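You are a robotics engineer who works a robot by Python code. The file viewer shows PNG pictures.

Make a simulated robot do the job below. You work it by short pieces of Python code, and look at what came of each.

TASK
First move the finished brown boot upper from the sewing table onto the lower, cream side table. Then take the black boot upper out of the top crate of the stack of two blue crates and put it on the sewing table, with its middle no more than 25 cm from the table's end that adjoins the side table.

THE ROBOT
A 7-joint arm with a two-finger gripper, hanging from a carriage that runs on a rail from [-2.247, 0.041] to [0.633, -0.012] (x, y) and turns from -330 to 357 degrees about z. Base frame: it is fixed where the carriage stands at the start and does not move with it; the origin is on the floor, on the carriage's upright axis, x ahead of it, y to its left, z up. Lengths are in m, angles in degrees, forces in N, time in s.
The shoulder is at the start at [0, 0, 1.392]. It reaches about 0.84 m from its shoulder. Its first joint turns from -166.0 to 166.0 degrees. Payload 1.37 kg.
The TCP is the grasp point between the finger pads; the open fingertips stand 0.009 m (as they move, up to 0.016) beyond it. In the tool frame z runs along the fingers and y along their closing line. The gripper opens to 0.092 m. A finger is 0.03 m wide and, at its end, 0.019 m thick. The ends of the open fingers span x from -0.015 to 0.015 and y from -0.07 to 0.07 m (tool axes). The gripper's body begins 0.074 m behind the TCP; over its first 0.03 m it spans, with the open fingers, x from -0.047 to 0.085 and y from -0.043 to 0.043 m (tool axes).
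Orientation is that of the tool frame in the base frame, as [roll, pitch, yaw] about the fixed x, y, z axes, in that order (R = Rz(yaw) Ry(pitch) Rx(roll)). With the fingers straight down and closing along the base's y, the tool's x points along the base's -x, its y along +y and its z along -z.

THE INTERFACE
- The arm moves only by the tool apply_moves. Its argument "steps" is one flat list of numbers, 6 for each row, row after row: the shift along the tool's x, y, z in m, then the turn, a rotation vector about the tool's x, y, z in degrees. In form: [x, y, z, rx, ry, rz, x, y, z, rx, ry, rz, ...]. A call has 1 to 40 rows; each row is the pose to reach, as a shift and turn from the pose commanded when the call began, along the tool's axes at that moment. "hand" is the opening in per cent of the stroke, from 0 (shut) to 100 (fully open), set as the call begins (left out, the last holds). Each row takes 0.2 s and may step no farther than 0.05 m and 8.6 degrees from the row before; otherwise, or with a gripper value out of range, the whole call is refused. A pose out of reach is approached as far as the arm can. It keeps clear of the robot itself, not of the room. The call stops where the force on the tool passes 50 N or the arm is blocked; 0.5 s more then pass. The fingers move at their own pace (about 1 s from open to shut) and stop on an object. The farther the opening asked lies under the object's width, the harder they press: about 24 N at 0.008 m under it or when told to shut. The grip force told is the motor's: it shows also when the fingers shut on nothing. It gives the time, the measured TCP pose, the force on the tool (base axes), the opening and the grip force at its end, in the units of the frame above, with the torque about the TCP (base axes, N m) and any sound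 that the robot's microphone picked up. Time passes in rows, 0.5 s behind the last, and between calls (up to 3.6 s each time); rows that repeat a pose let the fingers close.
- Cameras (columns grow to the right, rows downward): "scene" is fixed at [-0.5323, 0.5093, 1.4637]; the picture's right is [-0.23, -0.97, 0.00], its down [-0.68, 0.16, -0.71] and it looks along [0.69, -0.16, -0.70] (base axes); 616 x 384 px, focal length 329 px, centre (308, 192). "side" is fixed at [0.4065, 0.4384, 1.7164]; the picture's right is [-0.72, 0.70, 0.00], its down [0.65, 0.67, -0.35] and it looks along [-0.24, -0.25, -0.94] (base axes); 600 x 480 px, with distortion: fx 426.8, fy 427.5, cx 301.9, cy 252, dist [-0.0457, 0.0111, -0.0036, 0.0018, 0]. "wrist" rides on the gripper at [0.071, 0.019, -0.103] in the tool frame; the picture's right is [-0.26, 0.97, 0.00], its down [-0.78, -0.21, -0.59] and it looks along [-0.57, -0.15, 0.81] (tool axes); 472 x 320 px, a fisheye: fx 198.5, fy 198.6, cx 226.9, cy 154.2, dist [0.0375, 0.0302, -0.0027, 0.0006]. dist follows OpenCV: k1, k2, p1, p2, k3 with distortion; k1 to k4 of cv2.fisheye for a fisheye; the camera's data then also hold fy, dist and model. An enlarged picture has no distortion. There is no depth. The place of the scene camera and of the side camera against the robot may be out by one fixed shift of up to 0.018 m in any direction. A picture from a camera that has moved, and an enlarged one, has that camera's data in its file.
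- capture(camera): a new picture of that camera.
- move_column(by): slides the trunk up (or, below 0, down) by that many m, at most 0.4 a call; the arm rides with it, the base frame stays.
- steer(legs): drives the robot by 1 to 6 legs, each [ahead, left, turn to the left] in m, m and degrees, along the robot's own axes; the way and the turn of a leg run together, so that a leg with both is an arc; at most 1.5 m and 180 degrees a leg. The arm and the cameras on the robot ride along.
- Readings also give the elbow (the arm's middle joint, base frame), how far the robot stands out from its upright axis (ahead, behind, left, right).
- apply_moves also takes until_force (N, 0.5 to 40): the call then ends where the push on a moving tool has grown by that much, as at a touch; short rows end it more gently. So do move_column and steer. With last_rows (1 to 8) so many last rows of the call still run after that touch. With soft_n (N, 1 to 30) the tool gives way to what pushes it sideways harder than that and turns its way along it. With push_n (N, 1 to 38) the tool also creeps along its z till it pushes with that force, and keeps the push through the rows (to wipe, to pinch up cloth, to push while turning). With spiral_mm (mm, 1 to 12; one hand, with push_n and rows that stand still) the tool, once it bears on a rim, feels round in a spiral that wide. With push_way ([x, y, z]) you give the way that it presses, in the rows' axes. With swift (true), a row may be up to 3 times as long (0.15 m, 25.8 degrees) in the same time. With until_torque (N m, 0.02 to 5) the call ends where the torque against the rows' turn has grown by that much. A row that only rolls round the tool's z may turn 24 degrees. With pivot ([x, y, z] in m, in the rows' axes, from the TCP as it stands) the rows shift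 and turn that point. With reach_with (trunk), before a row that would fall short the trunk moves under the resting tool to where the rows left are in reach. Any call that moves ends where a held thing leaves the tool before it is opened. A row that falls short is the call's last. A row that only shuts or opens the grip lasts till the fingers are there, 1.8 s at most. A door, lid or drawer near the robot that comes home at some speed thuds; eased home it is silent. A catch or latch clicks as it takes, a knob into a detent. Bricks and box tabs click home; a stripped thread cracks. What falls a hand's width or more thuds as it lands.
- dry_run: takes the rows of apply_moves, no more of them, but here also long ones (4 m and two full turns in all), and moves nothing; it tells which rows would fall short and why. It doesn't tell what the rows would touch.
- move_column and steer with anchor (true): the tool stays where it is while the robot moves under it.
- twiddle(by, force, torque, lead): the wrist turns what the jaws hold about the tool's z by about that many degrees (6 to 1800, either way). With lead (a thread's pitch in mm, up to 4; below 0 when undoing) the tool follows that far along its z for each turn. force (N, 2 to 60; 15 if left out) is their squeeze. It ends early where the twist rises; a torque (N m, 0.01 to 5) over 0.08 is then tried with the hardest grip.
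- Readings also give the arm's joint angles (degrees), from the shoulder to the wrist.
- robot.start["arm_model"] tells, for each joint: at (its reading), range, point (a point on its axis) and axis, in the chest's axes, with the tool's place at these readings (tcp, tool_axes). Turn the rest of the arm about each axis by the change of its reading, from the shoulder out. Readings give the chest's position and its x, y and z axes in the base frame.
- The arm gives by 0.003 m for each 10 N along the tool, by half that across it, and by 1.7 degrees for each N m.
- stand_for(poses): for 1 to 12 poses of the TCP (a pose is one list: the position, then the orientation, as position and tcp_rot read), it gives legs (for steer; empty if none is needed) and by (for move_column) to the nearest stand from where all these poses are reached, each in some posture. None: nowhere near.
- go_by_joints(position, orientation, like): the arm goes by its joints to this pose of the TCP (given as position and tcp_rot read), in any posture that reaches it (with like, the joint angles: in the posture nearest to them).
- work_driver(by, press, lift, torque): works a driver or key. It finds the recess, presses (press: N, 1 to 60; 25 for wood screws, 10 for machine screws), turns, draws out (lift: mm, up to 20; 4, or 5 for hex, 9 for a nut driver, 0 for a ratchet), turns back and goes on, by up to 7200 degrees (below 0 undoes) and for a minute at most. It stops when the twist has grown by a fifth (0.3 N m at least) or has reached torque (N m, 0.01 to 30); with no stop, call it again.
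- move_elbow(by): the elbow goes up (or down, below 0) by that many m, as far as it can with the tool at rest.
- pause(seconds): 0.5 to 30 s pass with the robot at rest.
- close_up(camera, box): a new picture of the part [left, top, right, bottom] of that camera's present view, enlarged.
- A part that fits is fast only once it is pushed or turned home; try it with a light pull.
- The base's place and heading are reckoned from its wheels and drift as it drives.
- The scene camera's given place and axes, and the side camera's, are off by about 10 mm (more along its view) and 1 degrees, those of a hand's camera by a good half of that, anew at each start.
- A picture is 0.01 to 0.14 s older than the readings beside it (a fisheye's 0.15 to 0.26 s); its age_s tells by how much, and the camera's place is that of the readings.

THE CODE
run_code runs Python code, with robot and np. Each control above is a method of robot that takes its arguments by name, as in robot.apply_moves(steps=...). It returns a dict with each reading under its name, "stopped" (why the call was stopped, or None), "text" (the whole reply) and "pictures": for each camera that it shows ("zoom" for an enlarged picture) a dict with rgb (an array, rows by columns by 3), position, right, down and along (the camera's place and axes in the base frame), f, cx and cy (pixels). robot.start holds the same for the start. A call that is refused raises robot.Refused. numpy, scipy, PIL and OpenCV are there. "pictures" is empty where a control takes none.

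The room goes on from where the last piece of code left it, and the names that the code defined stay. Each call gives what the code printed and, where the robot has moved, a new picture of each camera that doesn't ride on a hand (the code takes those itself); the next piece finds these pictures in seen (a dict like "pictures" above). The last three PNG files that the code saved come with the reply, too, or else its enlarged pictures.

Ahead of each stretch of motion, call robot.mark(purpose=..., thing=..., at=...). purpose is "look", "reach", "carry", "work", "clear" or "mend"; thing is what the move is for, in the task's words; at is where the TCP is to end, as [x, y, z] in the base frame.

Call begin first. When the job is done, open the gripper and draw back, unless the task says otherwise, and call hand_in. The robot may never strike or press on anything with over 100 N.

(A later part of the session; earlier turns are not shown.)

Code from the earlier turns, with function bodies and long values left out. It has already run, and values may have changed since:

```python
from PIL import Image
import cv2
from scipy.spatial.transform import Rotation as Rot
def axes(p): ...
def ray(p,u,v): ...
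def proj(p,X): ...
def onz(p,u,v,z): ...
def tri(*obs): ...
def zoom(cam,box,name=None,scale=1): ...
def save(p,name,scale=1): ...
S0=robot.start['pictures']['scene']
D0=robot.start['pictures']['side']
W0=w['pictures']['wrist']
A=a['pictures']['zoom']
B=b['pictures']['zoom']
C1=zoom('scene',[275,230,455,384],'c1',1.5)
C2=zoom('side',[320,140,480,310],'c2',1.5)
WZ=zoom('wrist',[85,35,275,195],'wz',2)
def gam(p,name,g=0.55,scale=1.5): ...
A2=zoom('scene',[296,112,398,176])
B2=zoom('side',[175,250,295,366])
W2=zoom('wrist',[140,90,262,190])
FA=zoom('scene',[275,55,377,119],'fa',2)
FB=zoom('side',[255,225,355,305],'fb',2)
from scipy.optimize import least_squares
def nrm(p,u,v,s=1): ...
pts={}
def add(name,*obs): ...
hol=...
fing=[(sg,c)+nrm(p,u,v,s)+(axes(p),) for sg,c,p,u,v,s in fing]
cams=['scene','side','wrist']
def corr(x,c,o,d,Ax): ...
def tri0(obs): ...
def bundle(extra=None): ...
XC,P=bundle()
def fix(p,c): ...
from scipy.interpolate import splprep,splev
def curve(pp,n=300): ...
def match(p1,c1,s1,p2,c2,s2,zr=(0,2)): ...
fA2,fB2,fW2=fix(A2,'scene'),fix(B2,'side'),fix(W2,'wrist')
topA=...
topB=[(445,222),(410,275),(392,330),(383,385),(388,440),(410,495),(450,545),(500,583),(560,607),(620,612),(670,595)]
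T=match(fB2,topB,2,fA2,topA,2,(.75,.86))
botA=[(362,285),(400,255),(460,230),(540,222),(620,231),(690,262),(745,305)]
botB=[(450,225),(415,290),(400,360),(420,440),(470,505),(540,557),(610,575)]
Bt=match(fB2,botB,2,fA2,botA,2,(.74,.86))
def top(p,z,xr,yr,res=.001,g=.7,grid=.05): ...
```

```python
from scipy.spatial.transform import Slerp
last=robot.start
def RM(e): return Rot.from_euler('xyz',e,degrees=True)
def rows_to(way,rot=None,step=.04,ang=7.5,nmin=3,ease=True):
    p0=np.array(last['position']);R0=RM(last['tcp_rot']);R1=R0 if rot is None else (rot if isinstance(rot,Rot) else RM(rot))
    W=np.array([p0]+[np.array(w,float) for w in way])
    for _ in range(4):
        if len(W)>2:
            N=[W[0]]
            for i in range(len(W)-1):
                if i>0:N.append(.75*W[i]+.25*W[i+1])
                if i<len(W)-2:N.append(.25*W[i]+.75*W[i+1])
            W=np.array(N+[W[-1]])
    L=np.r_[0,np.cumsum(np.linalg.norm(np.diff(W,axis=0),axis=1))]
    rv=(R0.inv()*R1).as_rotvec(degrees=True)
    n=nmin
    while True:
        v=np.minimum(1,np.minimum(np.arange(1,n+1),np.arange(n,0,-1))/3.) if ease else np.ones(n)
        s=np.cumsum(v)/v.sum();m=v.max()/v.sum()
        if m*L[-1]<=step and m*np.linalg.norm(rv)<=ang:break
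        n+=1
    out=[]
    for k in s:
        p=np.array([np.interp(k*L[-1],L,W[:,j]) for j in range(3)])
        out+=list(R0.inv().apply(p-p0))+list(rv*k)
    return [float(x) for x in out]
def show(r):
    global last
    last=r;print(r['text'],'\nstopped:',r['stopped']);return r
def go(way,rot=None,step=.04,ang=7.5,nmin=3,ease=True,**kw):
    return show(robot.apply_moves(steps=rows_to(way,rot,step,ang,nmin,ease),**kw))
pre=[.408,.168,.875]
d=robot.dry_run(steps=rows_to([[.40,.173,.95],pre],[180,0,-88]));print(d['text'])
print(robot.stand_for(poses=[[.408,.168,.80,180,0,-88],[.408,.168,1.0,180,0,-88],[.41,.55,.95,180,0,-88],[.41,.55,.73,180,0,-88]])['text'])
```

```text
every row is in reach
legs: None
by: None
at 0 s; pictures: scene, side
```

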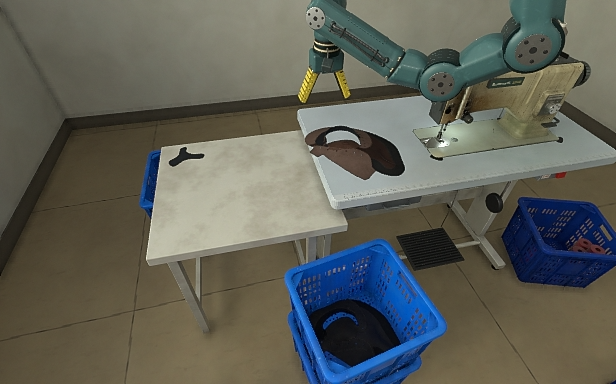

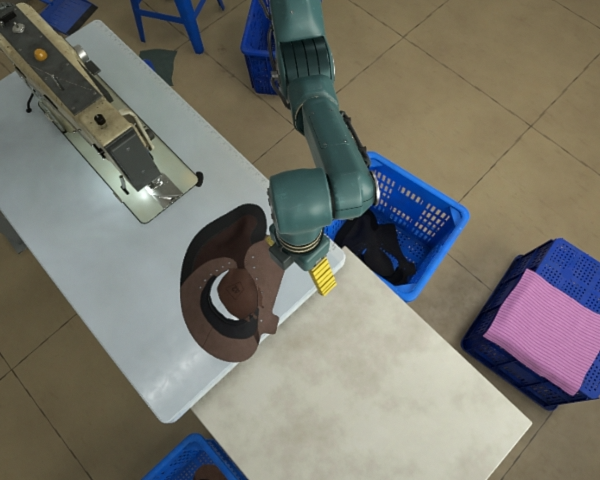

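```python
AM=robot.start['arm_model']
def fk(q):
    Rm=np.eye(3);t=np.zeros(3);J=[]
    for i in range(7):
        p=np.array(AM['point'][i]);ax=np.array(AM['axis'][i]);J.append(Rm@p+t)
        Ri=Rot.from_rotvec(ax/np.linalg.norm(ax)*np.radians(q[i]-AM['at'][i])).as_matrix()
        t=t+Rm@(p-Ri@p);Rm=Rm@Ri
    return Rm@np.array(AM['tcp'])+t,Rm@np.array(AM['tool_axes']).T,np.array(J)
lo,hi=np.array(AM['range']).T
def ik(p,e,ch,q0=None):
    q0=np.clip(np.array(q0 if q0 is not None else [-np.degrees(np.arctan2(p[1]-ch[1],p[0]-ch[0]))-8,0,40,50,0,-80,0],float),lo+.01,hi-.01)
    Rt=RM(e)
    def r(q):
        t,Rm,_=fk(q);return np.r_[(t+ch-p)*100,(Rt.inv()*Rot.from_matrix(Rm)).as_rotvec()*30,(q-q0)*1e-3]
    s=least_squares(r,q0,bounds=(lo,hi));return s.x.round(0),round(float(np.linalg.norm(s.fun[:6])),2)
for hz in (1.392,1.3,1.22):
    for p,e in (([.408,.168,.80],-88),([.408,.168,.9],-88),([.408,.168,1.05],-88),([.33,.41,.9],-170),([.33,.41,.735],-170)):
        print(hz,p,ik(np.array(p),[180,0,e],np.array([0,0,hz])))
fC1,fC2=fix(C1,'scene'),fix(C2,'side')
def t2(*o):
    R=[nrm(*k) for k in o];X=tri0(R);return X,[round(float(np.linalg.norm(np.cross(X-a,b))),4) for a,b in R]
print(t2((fC1,335,555,1.5),(fC2,728,295,1.5)),t2((fC1,755,375,1.5),(fC2,325,58,1.5)),t2((fC1,175,165,1.5),(fC2,487,668,1.5)))
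K1=zoom('scene',[300,292,410,368]);gam(K1,'k1',.4,2)
K2=zoom('side',[325,200,425,290]);gam(K2,'k2',.4,2)
```

```text
1.392 [0.408, 0.168, 0.8] (array([-30.,  16.,  23.,  33.,   0., -72., -62.]), 0.0)
1.392 [0.408, 0.168, 0.9] (array([-30.,   4.,  41.,  46.,   0., -91., -62.]), 0.0)
1.392 [0.408, 0.168, 1.05] (array([ -30.,    2.,   57.,   55.,    0., -114.,  -62.]), 0.0)
1.392 [0.33, 0.41, 0.9] (array([-58.,  37.,  17.,  26.,   0., -80.,  48.]), 0.0)
1.392 [0.33, 0.41, 0.735] (array([-59.,  49., -13.,  19.,  -1., -50.,  49.]), 6.18)
1.3 [0.408, 0.168, 0.8] (array([-30.,   4.,  40.,  46.,   0., -90., -62.]), 0.0)
1.3 [0.408, 0.168, 0.9] (array([ -30.,    1.,   52.,   53.,    0., -106.,  -62.]), 0.0)
1.3 [0.408, 0.168, 1.05] (array([ -30.,    1.,   90.,   24.,    0., -115.,  -62.]), 0.0)
1.3 [0.33, 0.41, 0.9] (array([-58.,  29.,  34.,  34.,   0., -97.,  48.]), 0.0)
1.3 [0.33, 0.41, 0.735] (array([-58.,  57., -13.,  20.,  -0., -62.,  48.]), 1.34)
1.22 [0.408, 0.168, 0.8] (array([ -30.,    1.,   50.,   52.,    0., -103.,  -62.]), 0.0)
1.22 [0.408, 0.168, 0.9] (array([ -30.,    1.,   65.,   49.,    0., -115.,  -62.]), 0.0)
1.22 [0.408, 0.168, 1.05] (array([ -30.,   19.,   95.,    2.,   -0., -115.,  -62.]), 2.45)
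1.22 [0.33, 0.41, 0.9] (array([ -58.,   29.,   42.,   37.,    0., -108.,   48.]), 0.0)
1.22 [0.33, 0.41, 0.735] (array([-58.,  36.,  19.,  27.,   0., -82.,  48.]), 0.0)
(array([-0.3043,  0.3875,  0.5749]), [0.0031, 0.0031]) (array([-0.2606,  0.0542,  0.5609]), [0.0013, 0.0013]) (array([0.0114, 0.4345, 0.5676]), [0.0023, 0.0023])
at 0 s; pictures: k1.png, k2.png
```

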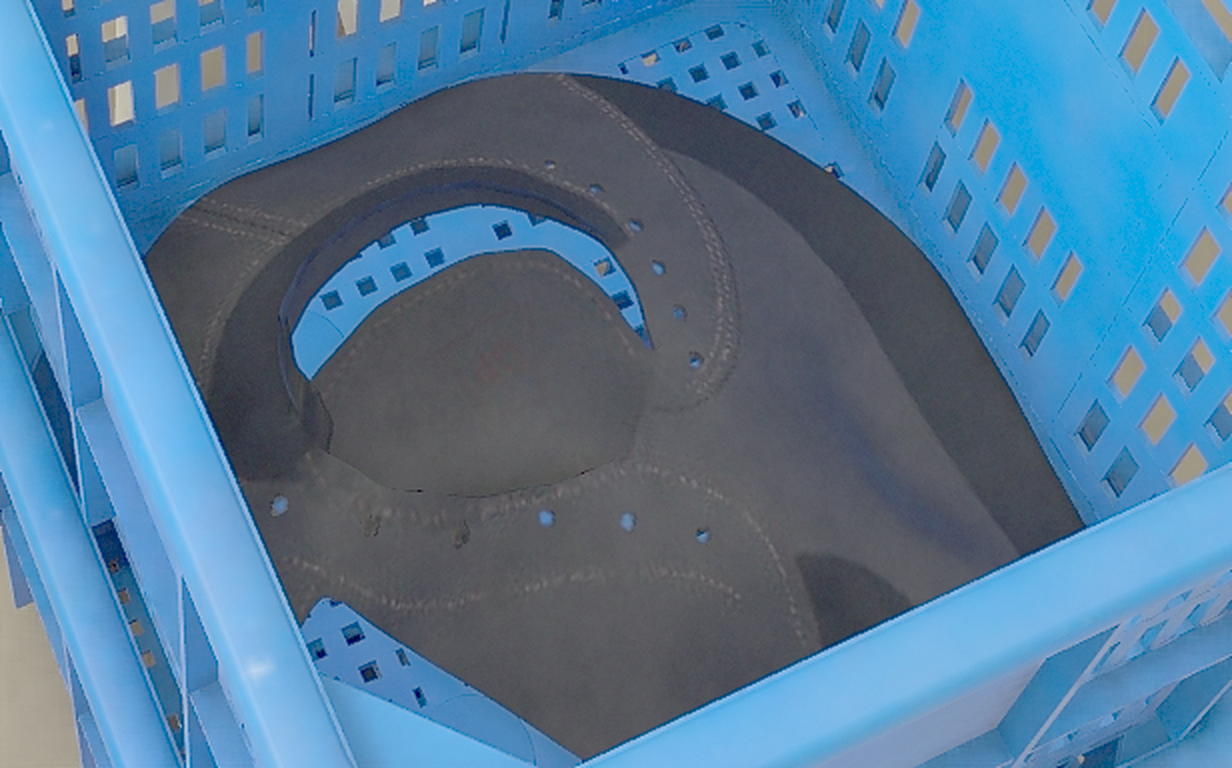

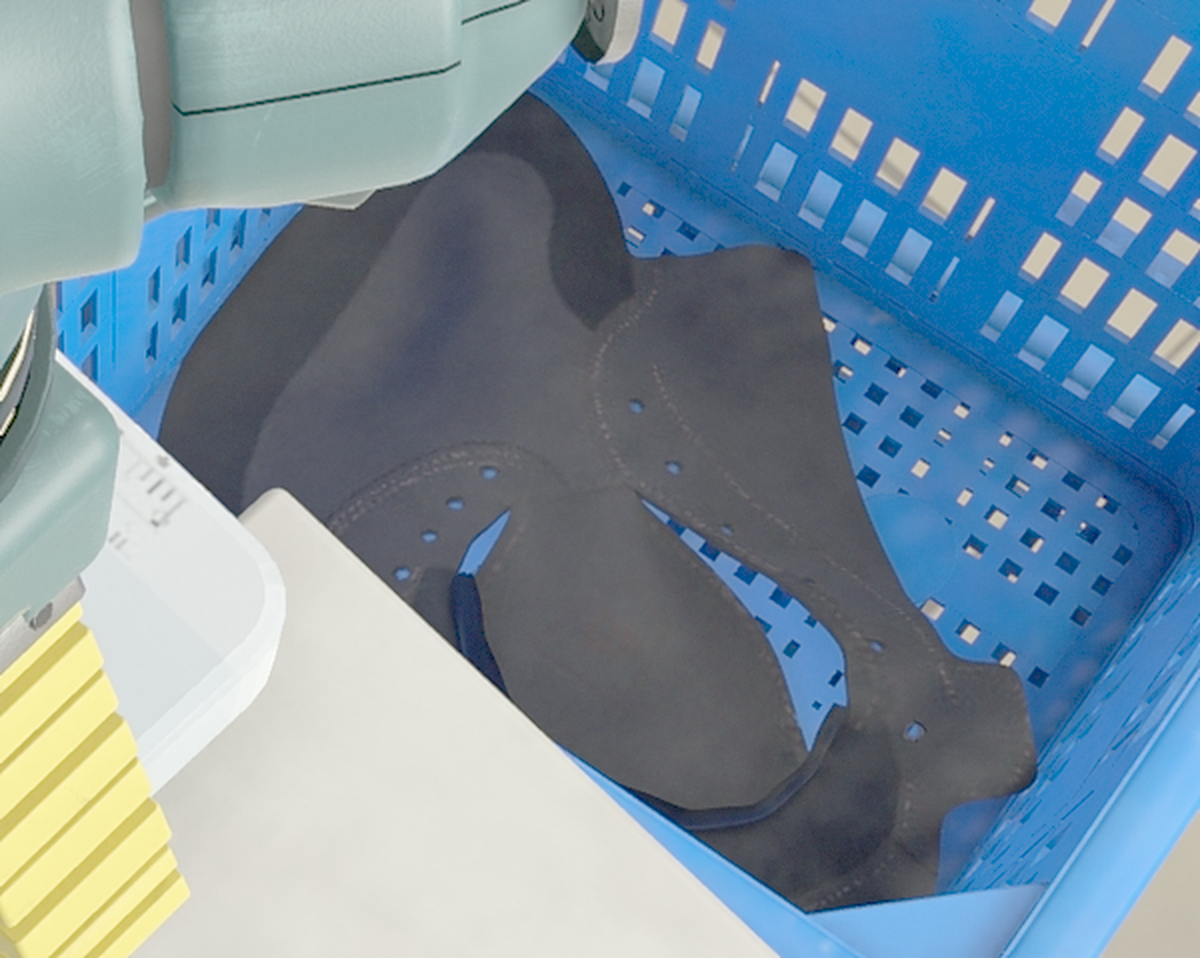

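```python
robot.mark(purpose='reach',thing='brown boot upper',at=[.408,.162,.795])
go([[.40,.167,.95],[.408,.162,.865]],[180,0,-90],hand=55)
W3=robot.capture(camera='wrist')['pictures']['wrist'];gam(W3,'w3',.7,2.5)
W4=zoom('wrist',[140,70,320,250]);gam(W4,'w4',.6,2)
A3=zoom('scene',[290,92,410,176]);gam(A3,'a3',0.6,2)
print(proj(fix(W4,'wrist'),T)*2)
```

```text
t: 3.5
position: [0.408, 0.1617, 0.8645]
tcp_rot: [179.8, -0.2, -90.1]
wrist_force: [-0.2, 0.2, 0.1]
moment: [-0.03, -0.01, 0.0]
width: 0.0516
grip_force: 2.0
joint angles: [-29.6, 6.2, 36.1, 42.9, -0.1, -85.4, -60.3]
elbow: [0.1268, 0.0709, 1.1452]
joints allow a turn about the tool's z of: [230.0, -110.0]
trunk travel left (down, up): [-0.431, 0.229]
robot x, y, heading: [-0.0015, -0.001, 0.0]
stands out: [0.454, 0.094, 0.259, 0.094]
chest position: [-0.0003, -0.001, 1.3921]
chest axes: [[1.0, 0.0, -0.0001], [0.0, 1.0, 0.0], [0.0001, 0.0, 1.0]] 
stopped: None
[[604.4745 -84.9256]
 [531.8647  10.5477]
 [475.6544  93.2599]
 [443.7111 176.4299]
 [436.4915 259.7421]
 [454.0137 337.4559]
 [486.3307 393.0678]
 [531.8235 425.501 ]
 [581.8303 427.65  ]]
at 4 s; pictures: scene, side, w3.png, w4.png, a3.png
```

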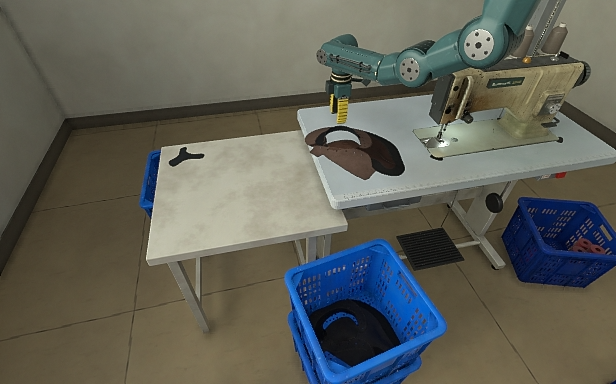

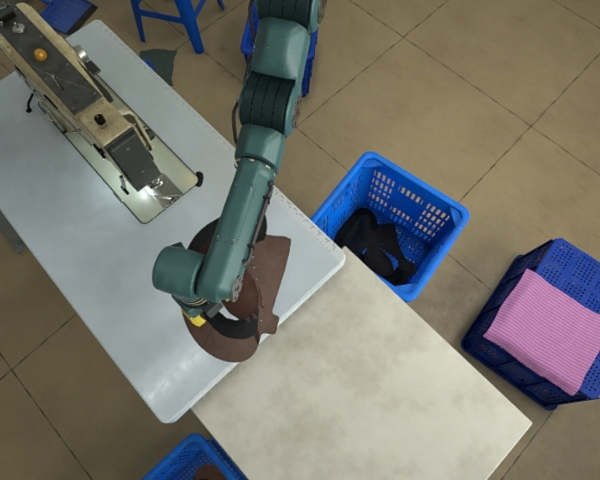

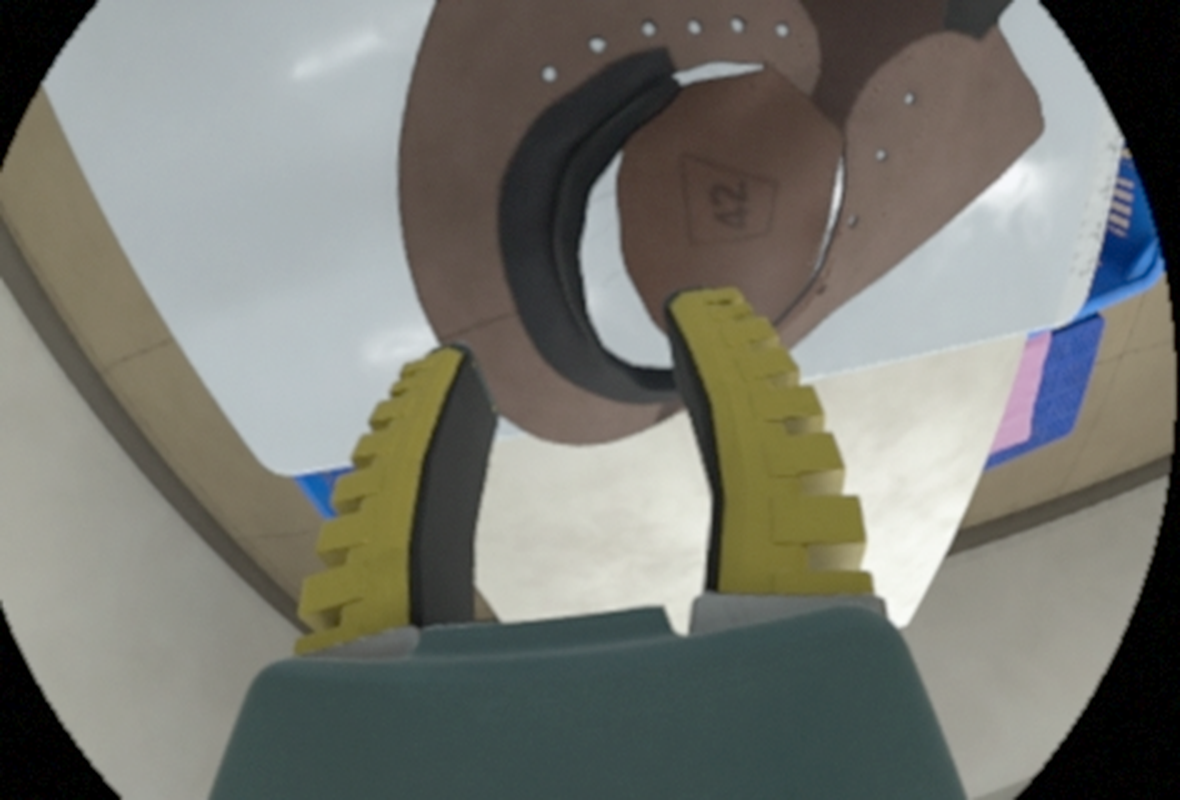

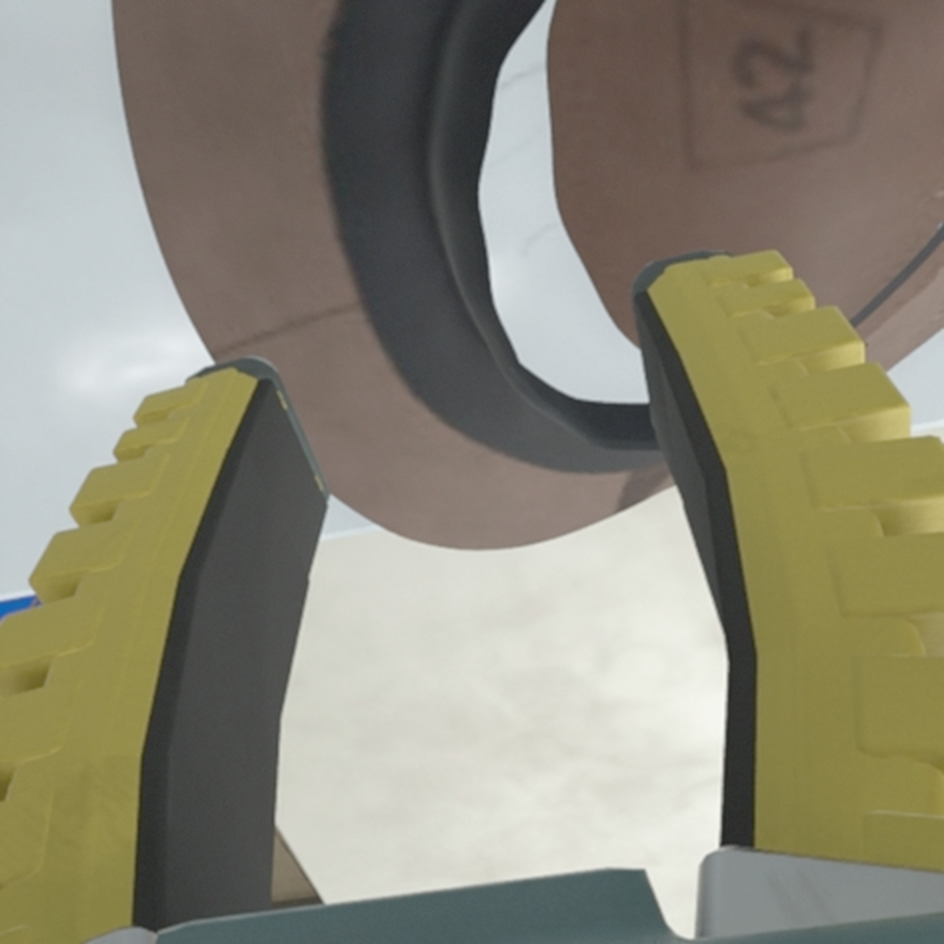

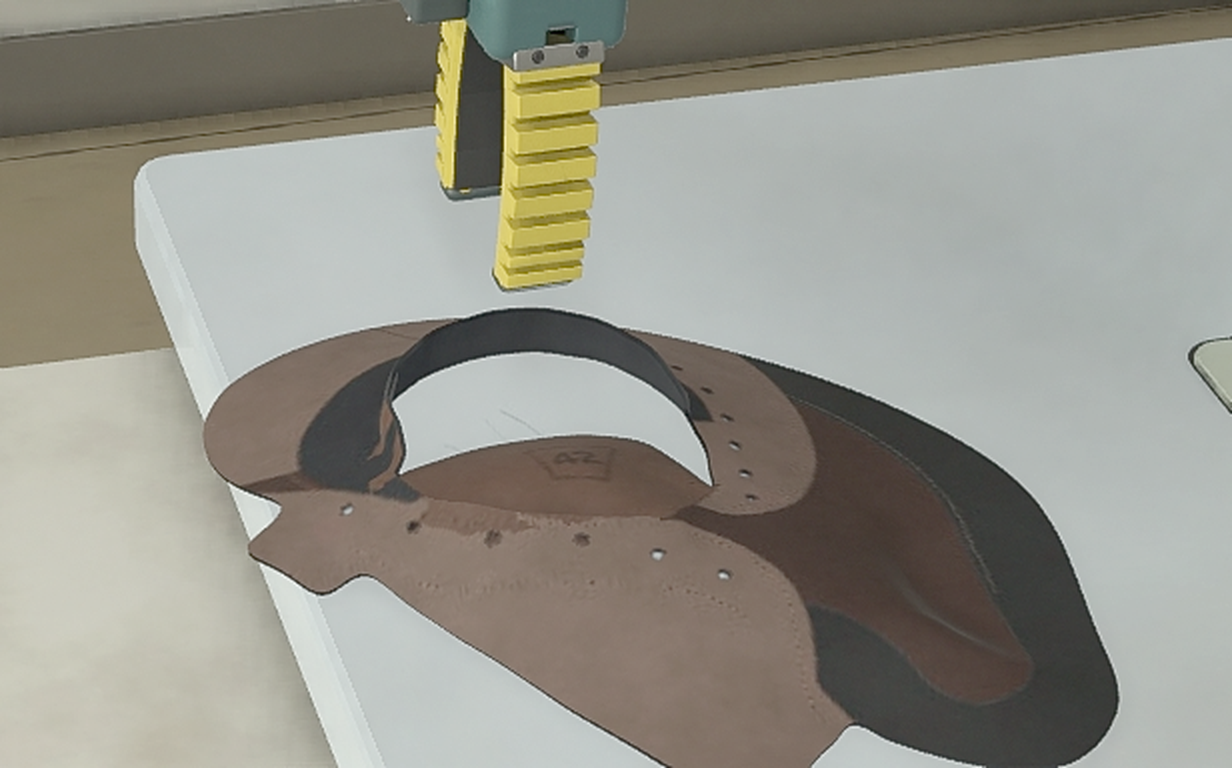

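```python
robot.mark(purpose='reach',thing='brown boot upper',at=[.407,.162,.797])
r=go([[.407,.162,.797]],[180,0,-90],step=.02)
print(np.linalg.norm(r['wrist_force']))
if np.linalg.norm(r['wrist_force'])<6:
    show(robot.apply_moves(steps=[0]*6,hand=0))
W3=robot.capture(camera='wrist')['pictures']['wrist'];gam(W3,'w3',.7,2.5)
A3=zoom('scene',[290,102,410,186]);gam(A3,'a3',0.6,2)
```

```text
t: 5.1
position: [0.4077, 0.1623, 0.7976]
tcp_rot: [-179.9, 0.0, -90.3]
wrist_force: [0.3, 0.5, -0.1]
moment: [0.03, 0.0, -0.01]
width: 0.0516
grip_force: 2.3
joint angles: [-29.6, 15.4, 23.9, 32.9, 0.0, -71.9, -60.2]
elbow: [0.1436, 0.0814, 1.1434]
joints allow a turn about the tool's z of: [230.0, -110.0]
trunk travel left (down, up): [-0.431, 0.229]
robot x, y, heading: [-0.0015, -0.001, 0.0]
stands out: [0.454, 0.094, 0.262, 0.094]
chest position: [-0.0002, -0.001, 1.3921]
chest axes: [[1.0, 0.0, -0.0001], [0.0, 1.0, 0.0], [0.0001, 0.0, 1.0]] 
stopped: None
0.5916079783099616
t: 6.1
position: [0.4079, 0.1624, 0.7976]
tcp_rot: [-179.7, 0.1, -90.1]
wrist_force: [-0.7, 0.7, 0.0]
mean force: [-0.36, 0.11, 0.46]
moment: [0.02, -0.04, -0.01]
width: 0.0001
grip_force: 15.9
joint angles: [-29.6, 15.3, 23.9, 33.0, 0.0, -71.8, -60.2]
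elbow: [0.1434, 0.0829, 1.1431]
joints allow a turn about the tool's z of: [230.0, -110.0]
trunk travel left (down, up): [-0.431, 0.229]
robot x, y, heading: [-0.0015, -0.001, 0.0]
stands out: [0.452, 0.094, 0.262, 0.094]
chest position: [-0.0002, -0.001, 1.3921]
chest axes: [[1.0, 0.0, 0.0], [0.0, 1.0, 0.0], [0.0, 0.0, 1.0]] 
stopped: None
at 6 s; pictures: scene, side, w3.png, a3.png
```

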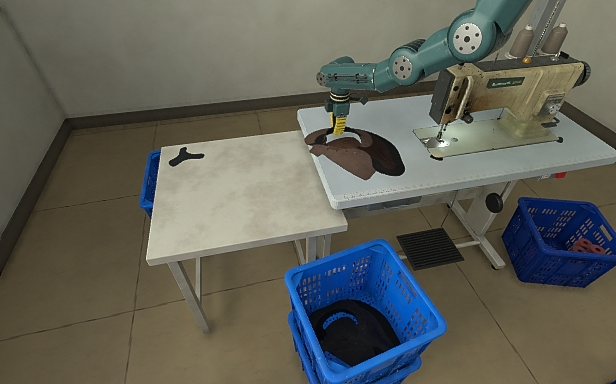

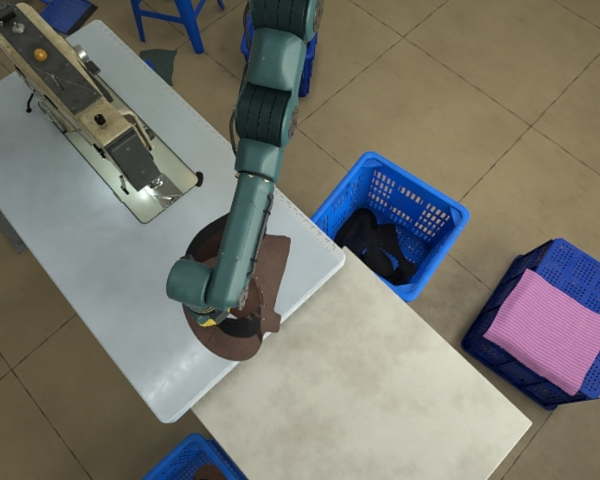

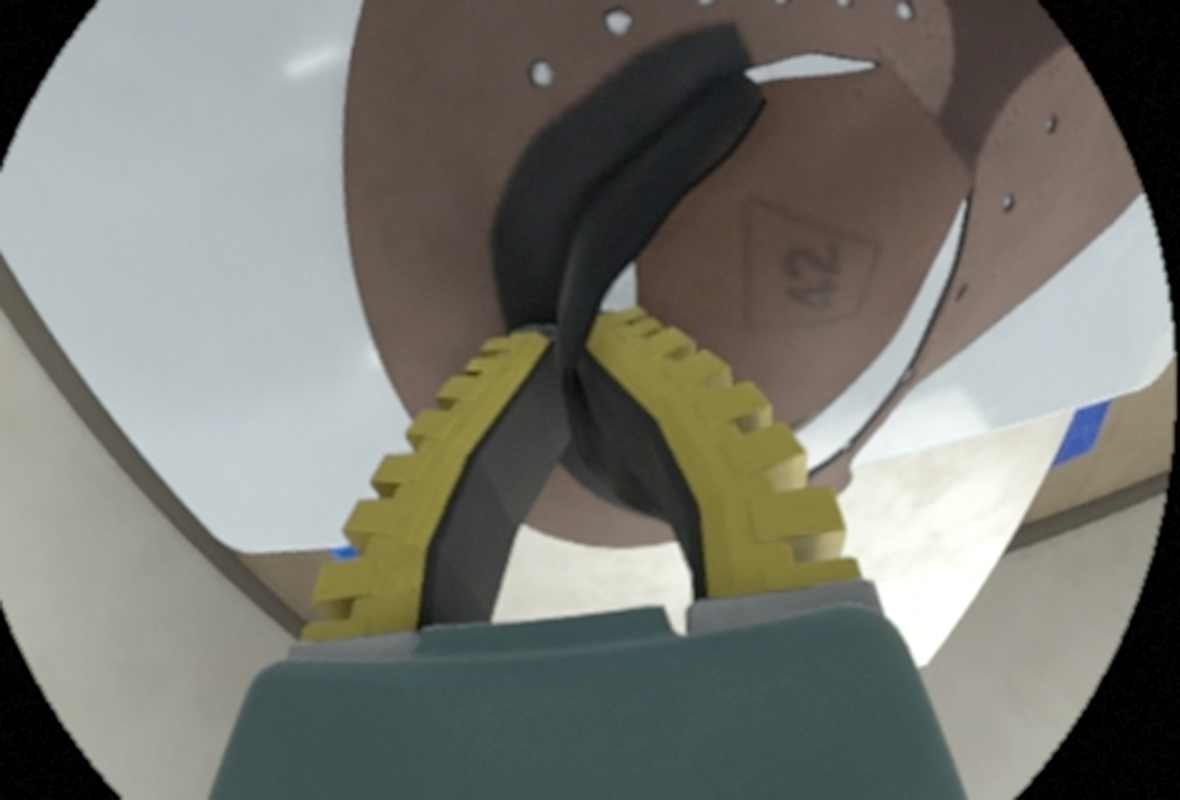

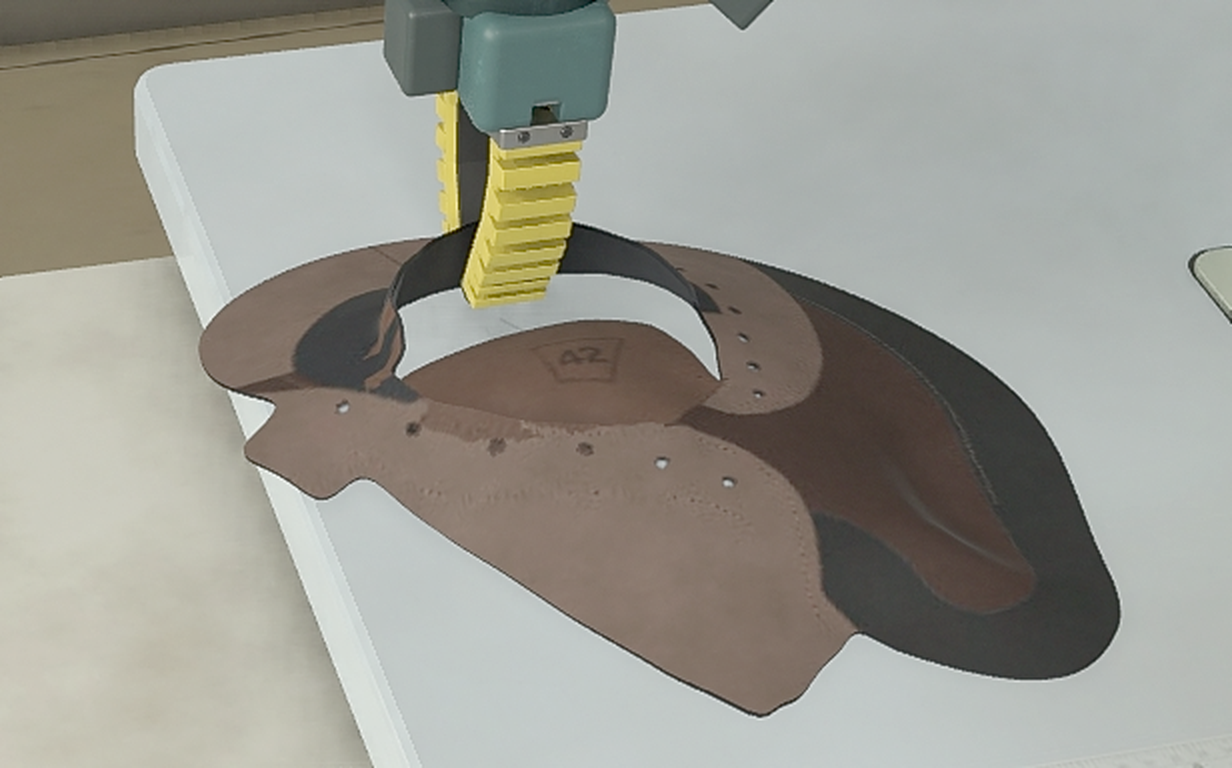

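```python
robot.mark(purpose='carry',thing='brown boot upper',at=[.38,.44,.73])
r=go([[.405,.164,.88],[.39,.19,.96]],[180,0,-90],step=.03)
W3=robot.capture(camera='wrist')['pictures']['wrist'];gam(W3,'w3',.7,2)
A3=zoom('scene',[260,70,440,196]);gam(A3,'a3',0.6,2)
B3=zoom('side',[150,190,350,400]);gam(B3,'b3',0.6,1.5)
```

```text
t: 8.1
position: [0.3885, 0.1887, 0.961]
tcp_rot: [-179.8, 0.0, -89.7]
wrist_force: [0.4, 0.2, -1.6]
moment: [0.01, -0.02, 0.01]
width: 0.0001
grip_force: 16.7
joint angles: [-34.0, -1.2, 49.1, 54.0, -0.2, -101.8, -56.4]
elbow: [0.1143, 0.0751, 1.1591]
joints allow a turn about the tool's z of: [220.0, -110.0]
trunk travel left (down, up): [-0.431, 0.229]
robot x, y, heading: [-0.0015, -0.001, 0.0]
stands out: [0.435, 0.094, 0.286, 0.094]
chest position: [-0.0002, -0.0011, 1.3921]
chest axes: [[1.0, 0.0, -0.0001], [0.0, 1.0, -0.0001], [0.0001, 0.0001, 1.0]] 
stopped: None
at 9 s; pictures: scene, side, w3.png, a3.png, b3.png
```

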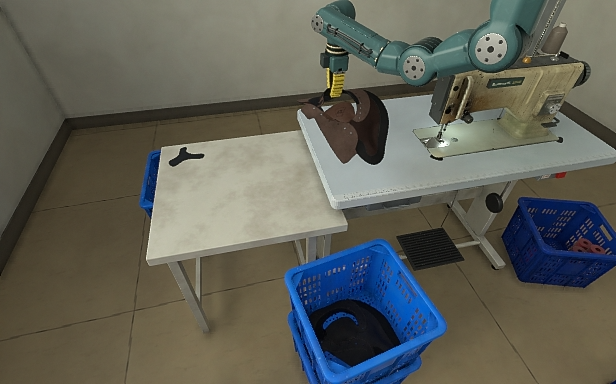

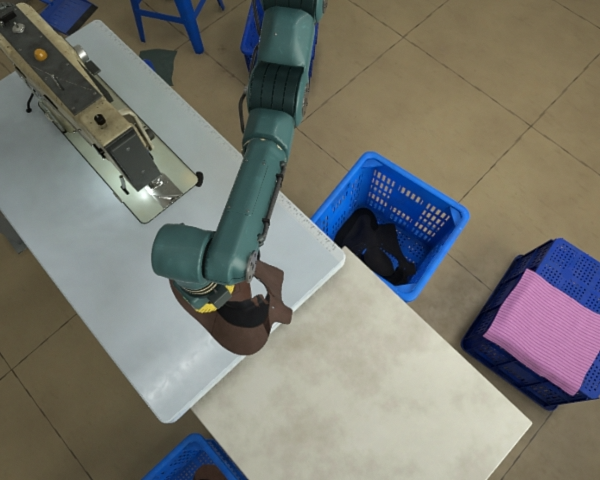

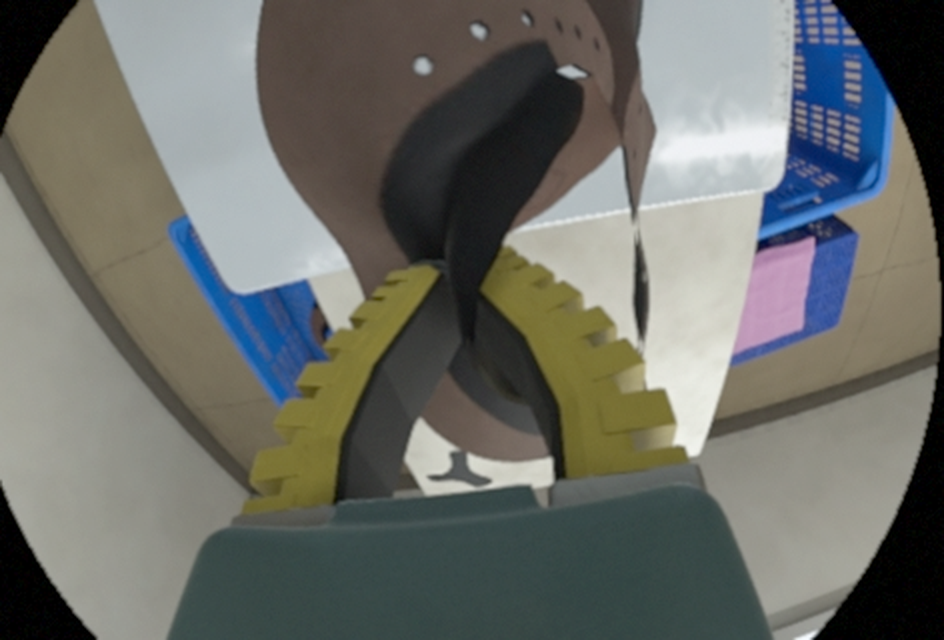

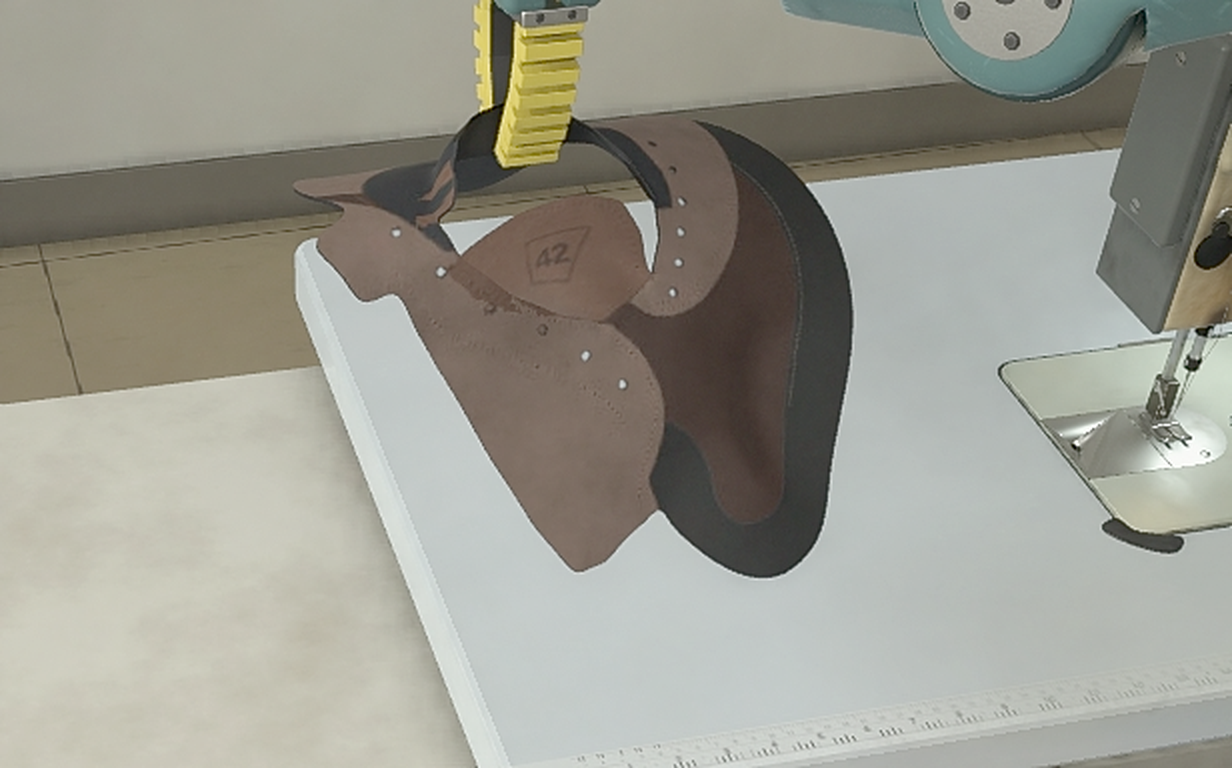

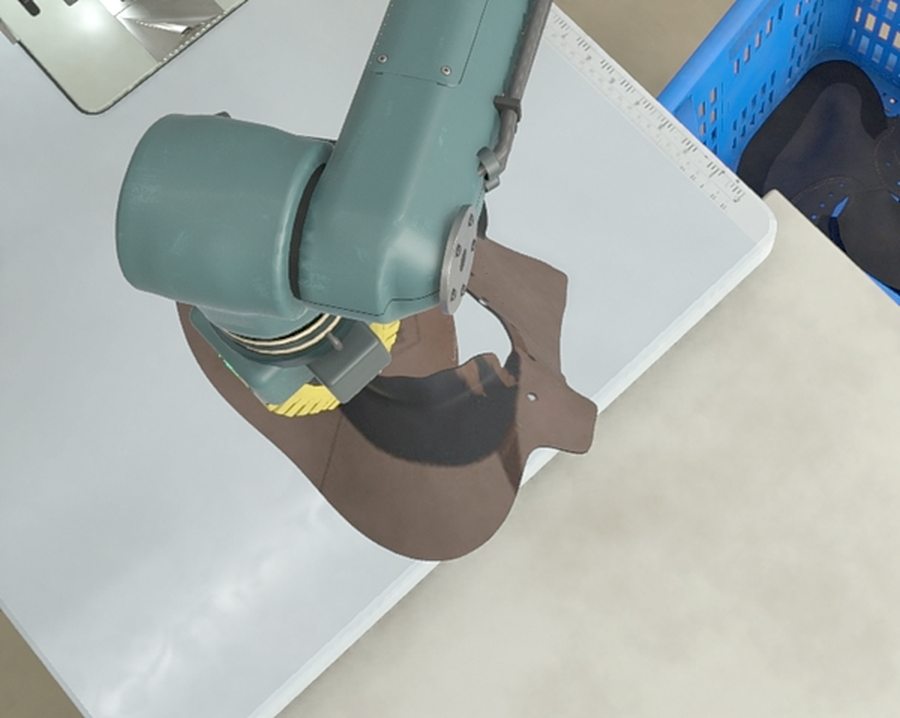

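```python
fA3,fB3=fix(A3,'scene'),fix(B3,'side')
print('tip',t2((fA3,578,571,2),(fB3,567,276,1.5)))
print('hole',t2((fA3,396,232,2),(fB3,532,397,1.5)))
print('notch',t2((fA3,660,511,2),(fB3,487,238,1.5)))
for z in (.762,.78,.8):print(onz(fA3,765/2,577/2,z))
for hz,p in ((1.392,[.32,.485,1.05]),(1.222,[.32,.485,.88]),(1.222,[.34,.44,.81]),(1.222,[.35,.405,.73])):
    print(hz,p,ik(np.array(p),[180,0,-165],np.array([0,0,hz])))
print(robot.dry_run(steps=rows_to([[.385,.25,1.04],[.32,.485,1.05]],[180,0,-165],step=.03,ang=6))['text'])
```

```text
tip (array([0.2372, 0.1943, 0.7832]), [0.001, 0.001])
hole (array([0.3272, 0.273 , 0.9462]), [0.0003, 0.0003])
notch (array([0.2588, 0.1415, 0.7976]), [0.0009, 0.0009])
[0.2318 0.0848 0.762 ]
[0.212  0.0958 0.78  ]
[0.1901 0.1081 0.8   ]
1.392 [0.32, 0.485, 1.05] (array([-63.,  54.,  17.,  24.,   0., -95.,  48.]), 0.0)
1.222 [0.32, 0.485, 0.88] (array([-63.,  54.,  17.,  24.,   0., -95.,  48.]), 0.0)
1.222 [0.34, 0.44, 0.81] (array([-59.,  43.,  20.,  26.,   0., -90.,  44.]), 0.0)
1.222 [0.35, 0.405, 0.73] (array([-56.,  43.,  12.,  24.,   0., -78.,  41.]), 0.0)
every row is in reach
at 9 s; pictures: scene, side
```

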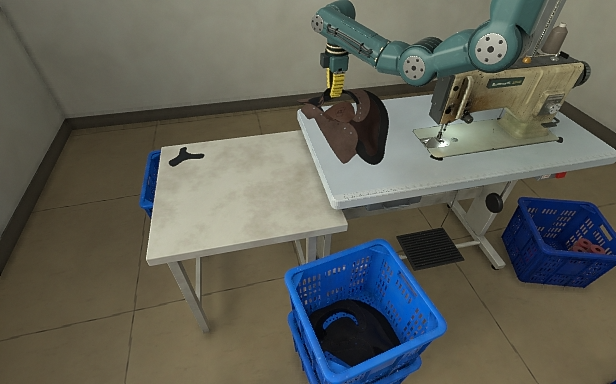

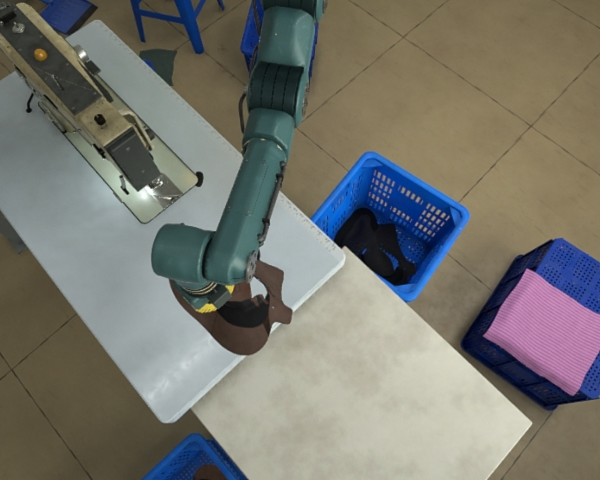

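```python
robot.mark(purpose='carry',thing='brown boot upper',at=[.352,.405,.73])
r=go([[.385,.24,1.04],[.29,.495,1.06]],[180,0,-165],step=.03,ang=6)
if not r['stopped']:
    show(robot.move_column(by=-.16))
A3=zoom('scene',[170,90,370,230]);gam(A3,'a3',0.6,2)
B3=zoom('side',[260,230,520,470]);gam(B3,'b3',0.6,1.5)
```

```text
t: 12.1
position: [0.2947, 0.4966, 1.06]
tcp_rot: [180.0, -0.1, -165.0]
wrist_force: [1.0, 0.9, -0.6]
moment: [-0.02, -0.05, 0.03]
width: 0.0001
grip_force: 16.4
joint angles: [-65.3, 51.0, 23.4, 21.9, 0.1, -96.4, 50.3]
elbow: [0.1159, 0.2536, 1.2852]
joints allow a turn about the tool's z of: [120.0, -220.0]
trunk travel left (down, up): [-0.431, 0.229]
robot x, y, heading: [-0.0015, -0.001, 0.0]
stands out: [0.344, 0.094, 0.562, 0.094]
chest position: [-0.0002, -0.001, 1.3921]
chest axes: [[1.0, 0.0, 0.0], [0.0, 1.0, 0.0], [0.0, 0.0, 1.0]] 
stopped: None
t: 15.0
position: [0.2943, 0.4955, 0.9022]
tcp_rot: [179.9, -0.1, -164.9]
wrist_force: [0.3, 1.7, -0.6]
moment: [-0.01, -0.04, 0.02]
width: 0.0001
grip_force: 16.5
joint angles: [-65.3, 50.7, 23.0, 22.9, 0.1, -96.5, 50.2]
elbow: [0.1201, 0.2531, 1.1246]
trunk travel left (down, up): [-0.271, 0.389]
robot x, y, heading: [-0.0015, -0.001, 0.0]
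stands out: [0.344, 0.094, 0.562, 0.094]
chest position: [-0.0003, 0.0003, 1.2351]
chest axes: [[1.0, 0.0, 0.0], [0.0, 1.0, 0.0], [0.0, 0.0, 1.0]] 
stopped: None
at 15 s; pictures: scene, side, a3.png, b3.png
```

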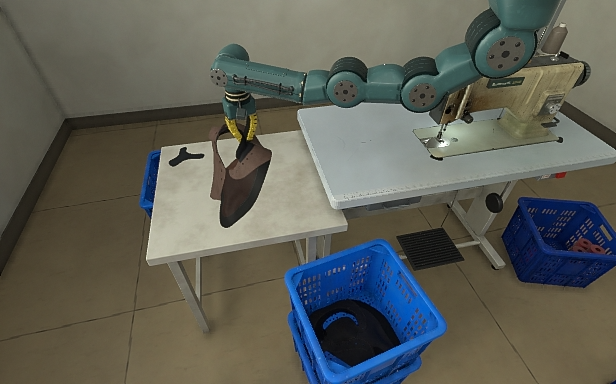

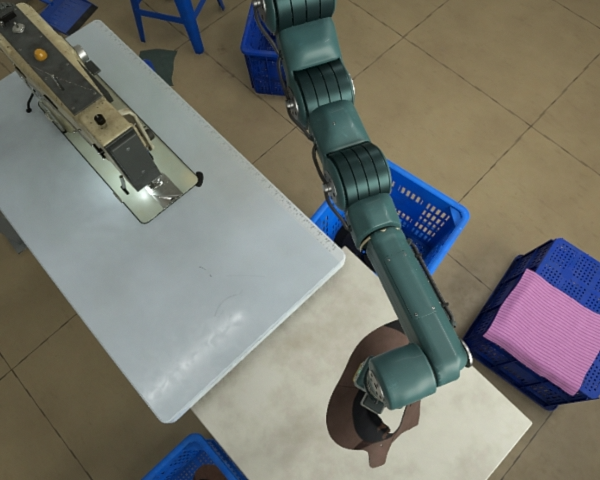

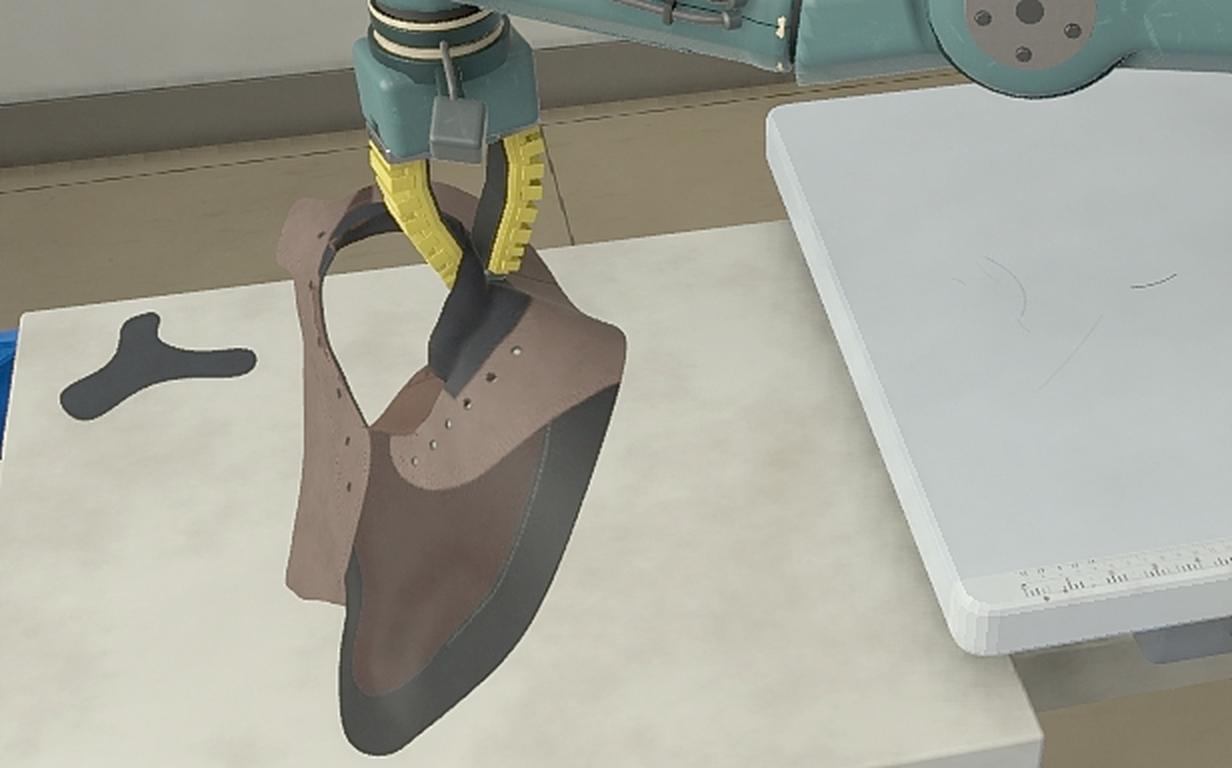

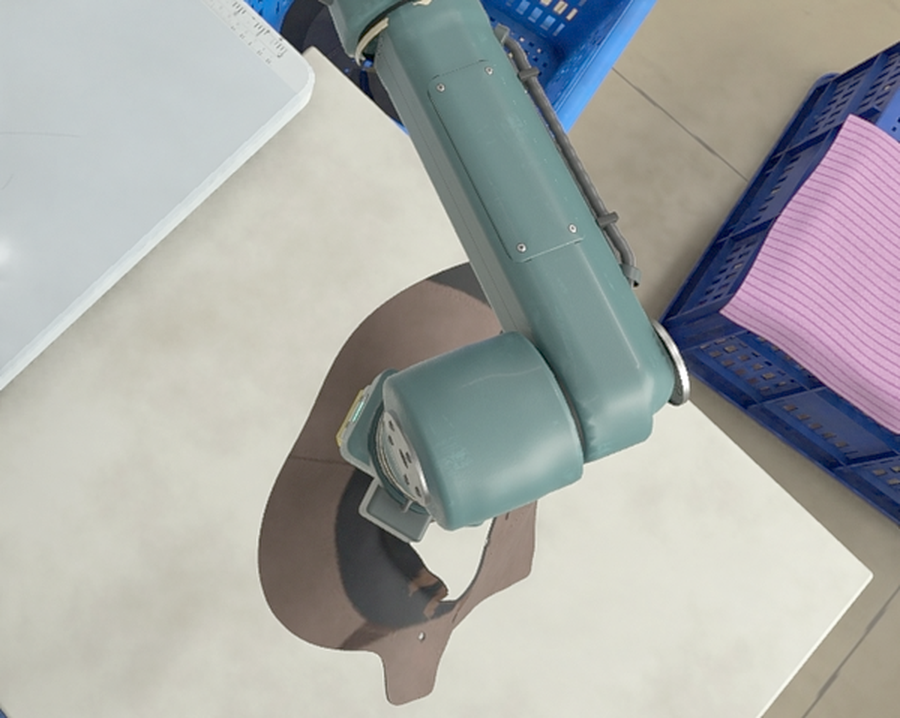

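```python
print(onz(fix(A3,'scene'),378/2,755/2,.69))
way=[[.30,.485,.87],[.345,.415,.81],[.355,.40,.729]]
d=robot.dry_run(steps=rows_to(way,[180,0,-165],step=.02));print(d['text'])
if 'every row' in d['text']:
    robot.mark(purpose='carry',thing='brown boot upper',at=way[-1])
    r=go(way,[180,0,-165],step=.02)
A3=zoom('scene',[170,110,370,250]);gam(A3,'a3',0.6,2)
B3=zoom('side',[240,240,500,480]);gam(B3,'b3',0.6,1.5)
```

```text
[0.1381 0.5915 0.69  ]
every row is in reach
t: 18.3
position: [0.3543, 0.4007, 0.7267]
tcp_rot: [179.9, -0.3, -165.3]
wrist_force: [-0.4, 0.4, 0.1]
moment: [-0.01, -0.02, 0.03]
width: 0.0001
grip_force: 16.9
joint angles: [-54.9, 48.8, 5.5, 18.4, 0.2, -73.0, 40.2]
elbow: [0.1518, 0.2161, 1.072]
joints allow a turn about the tool's z of: [130.0, -210.0]
trunk travel left (down, up): [-0.271, 0.389]
robot x, y, heading: [-0.0015, -0.001, 0.0]
stands out: [0.404, 0.094, 0.484, 0.094]
chest position: [-0.0004, 0.0003, 1.2352]
chest axes: [[1.0, 0.0, 0.0], [0.0, 1.0, 0.0], [0.0, 0.0, 1.0]] 
stopped: None
at 18 s; pictures: scene, side, a3.png, b3.png
```

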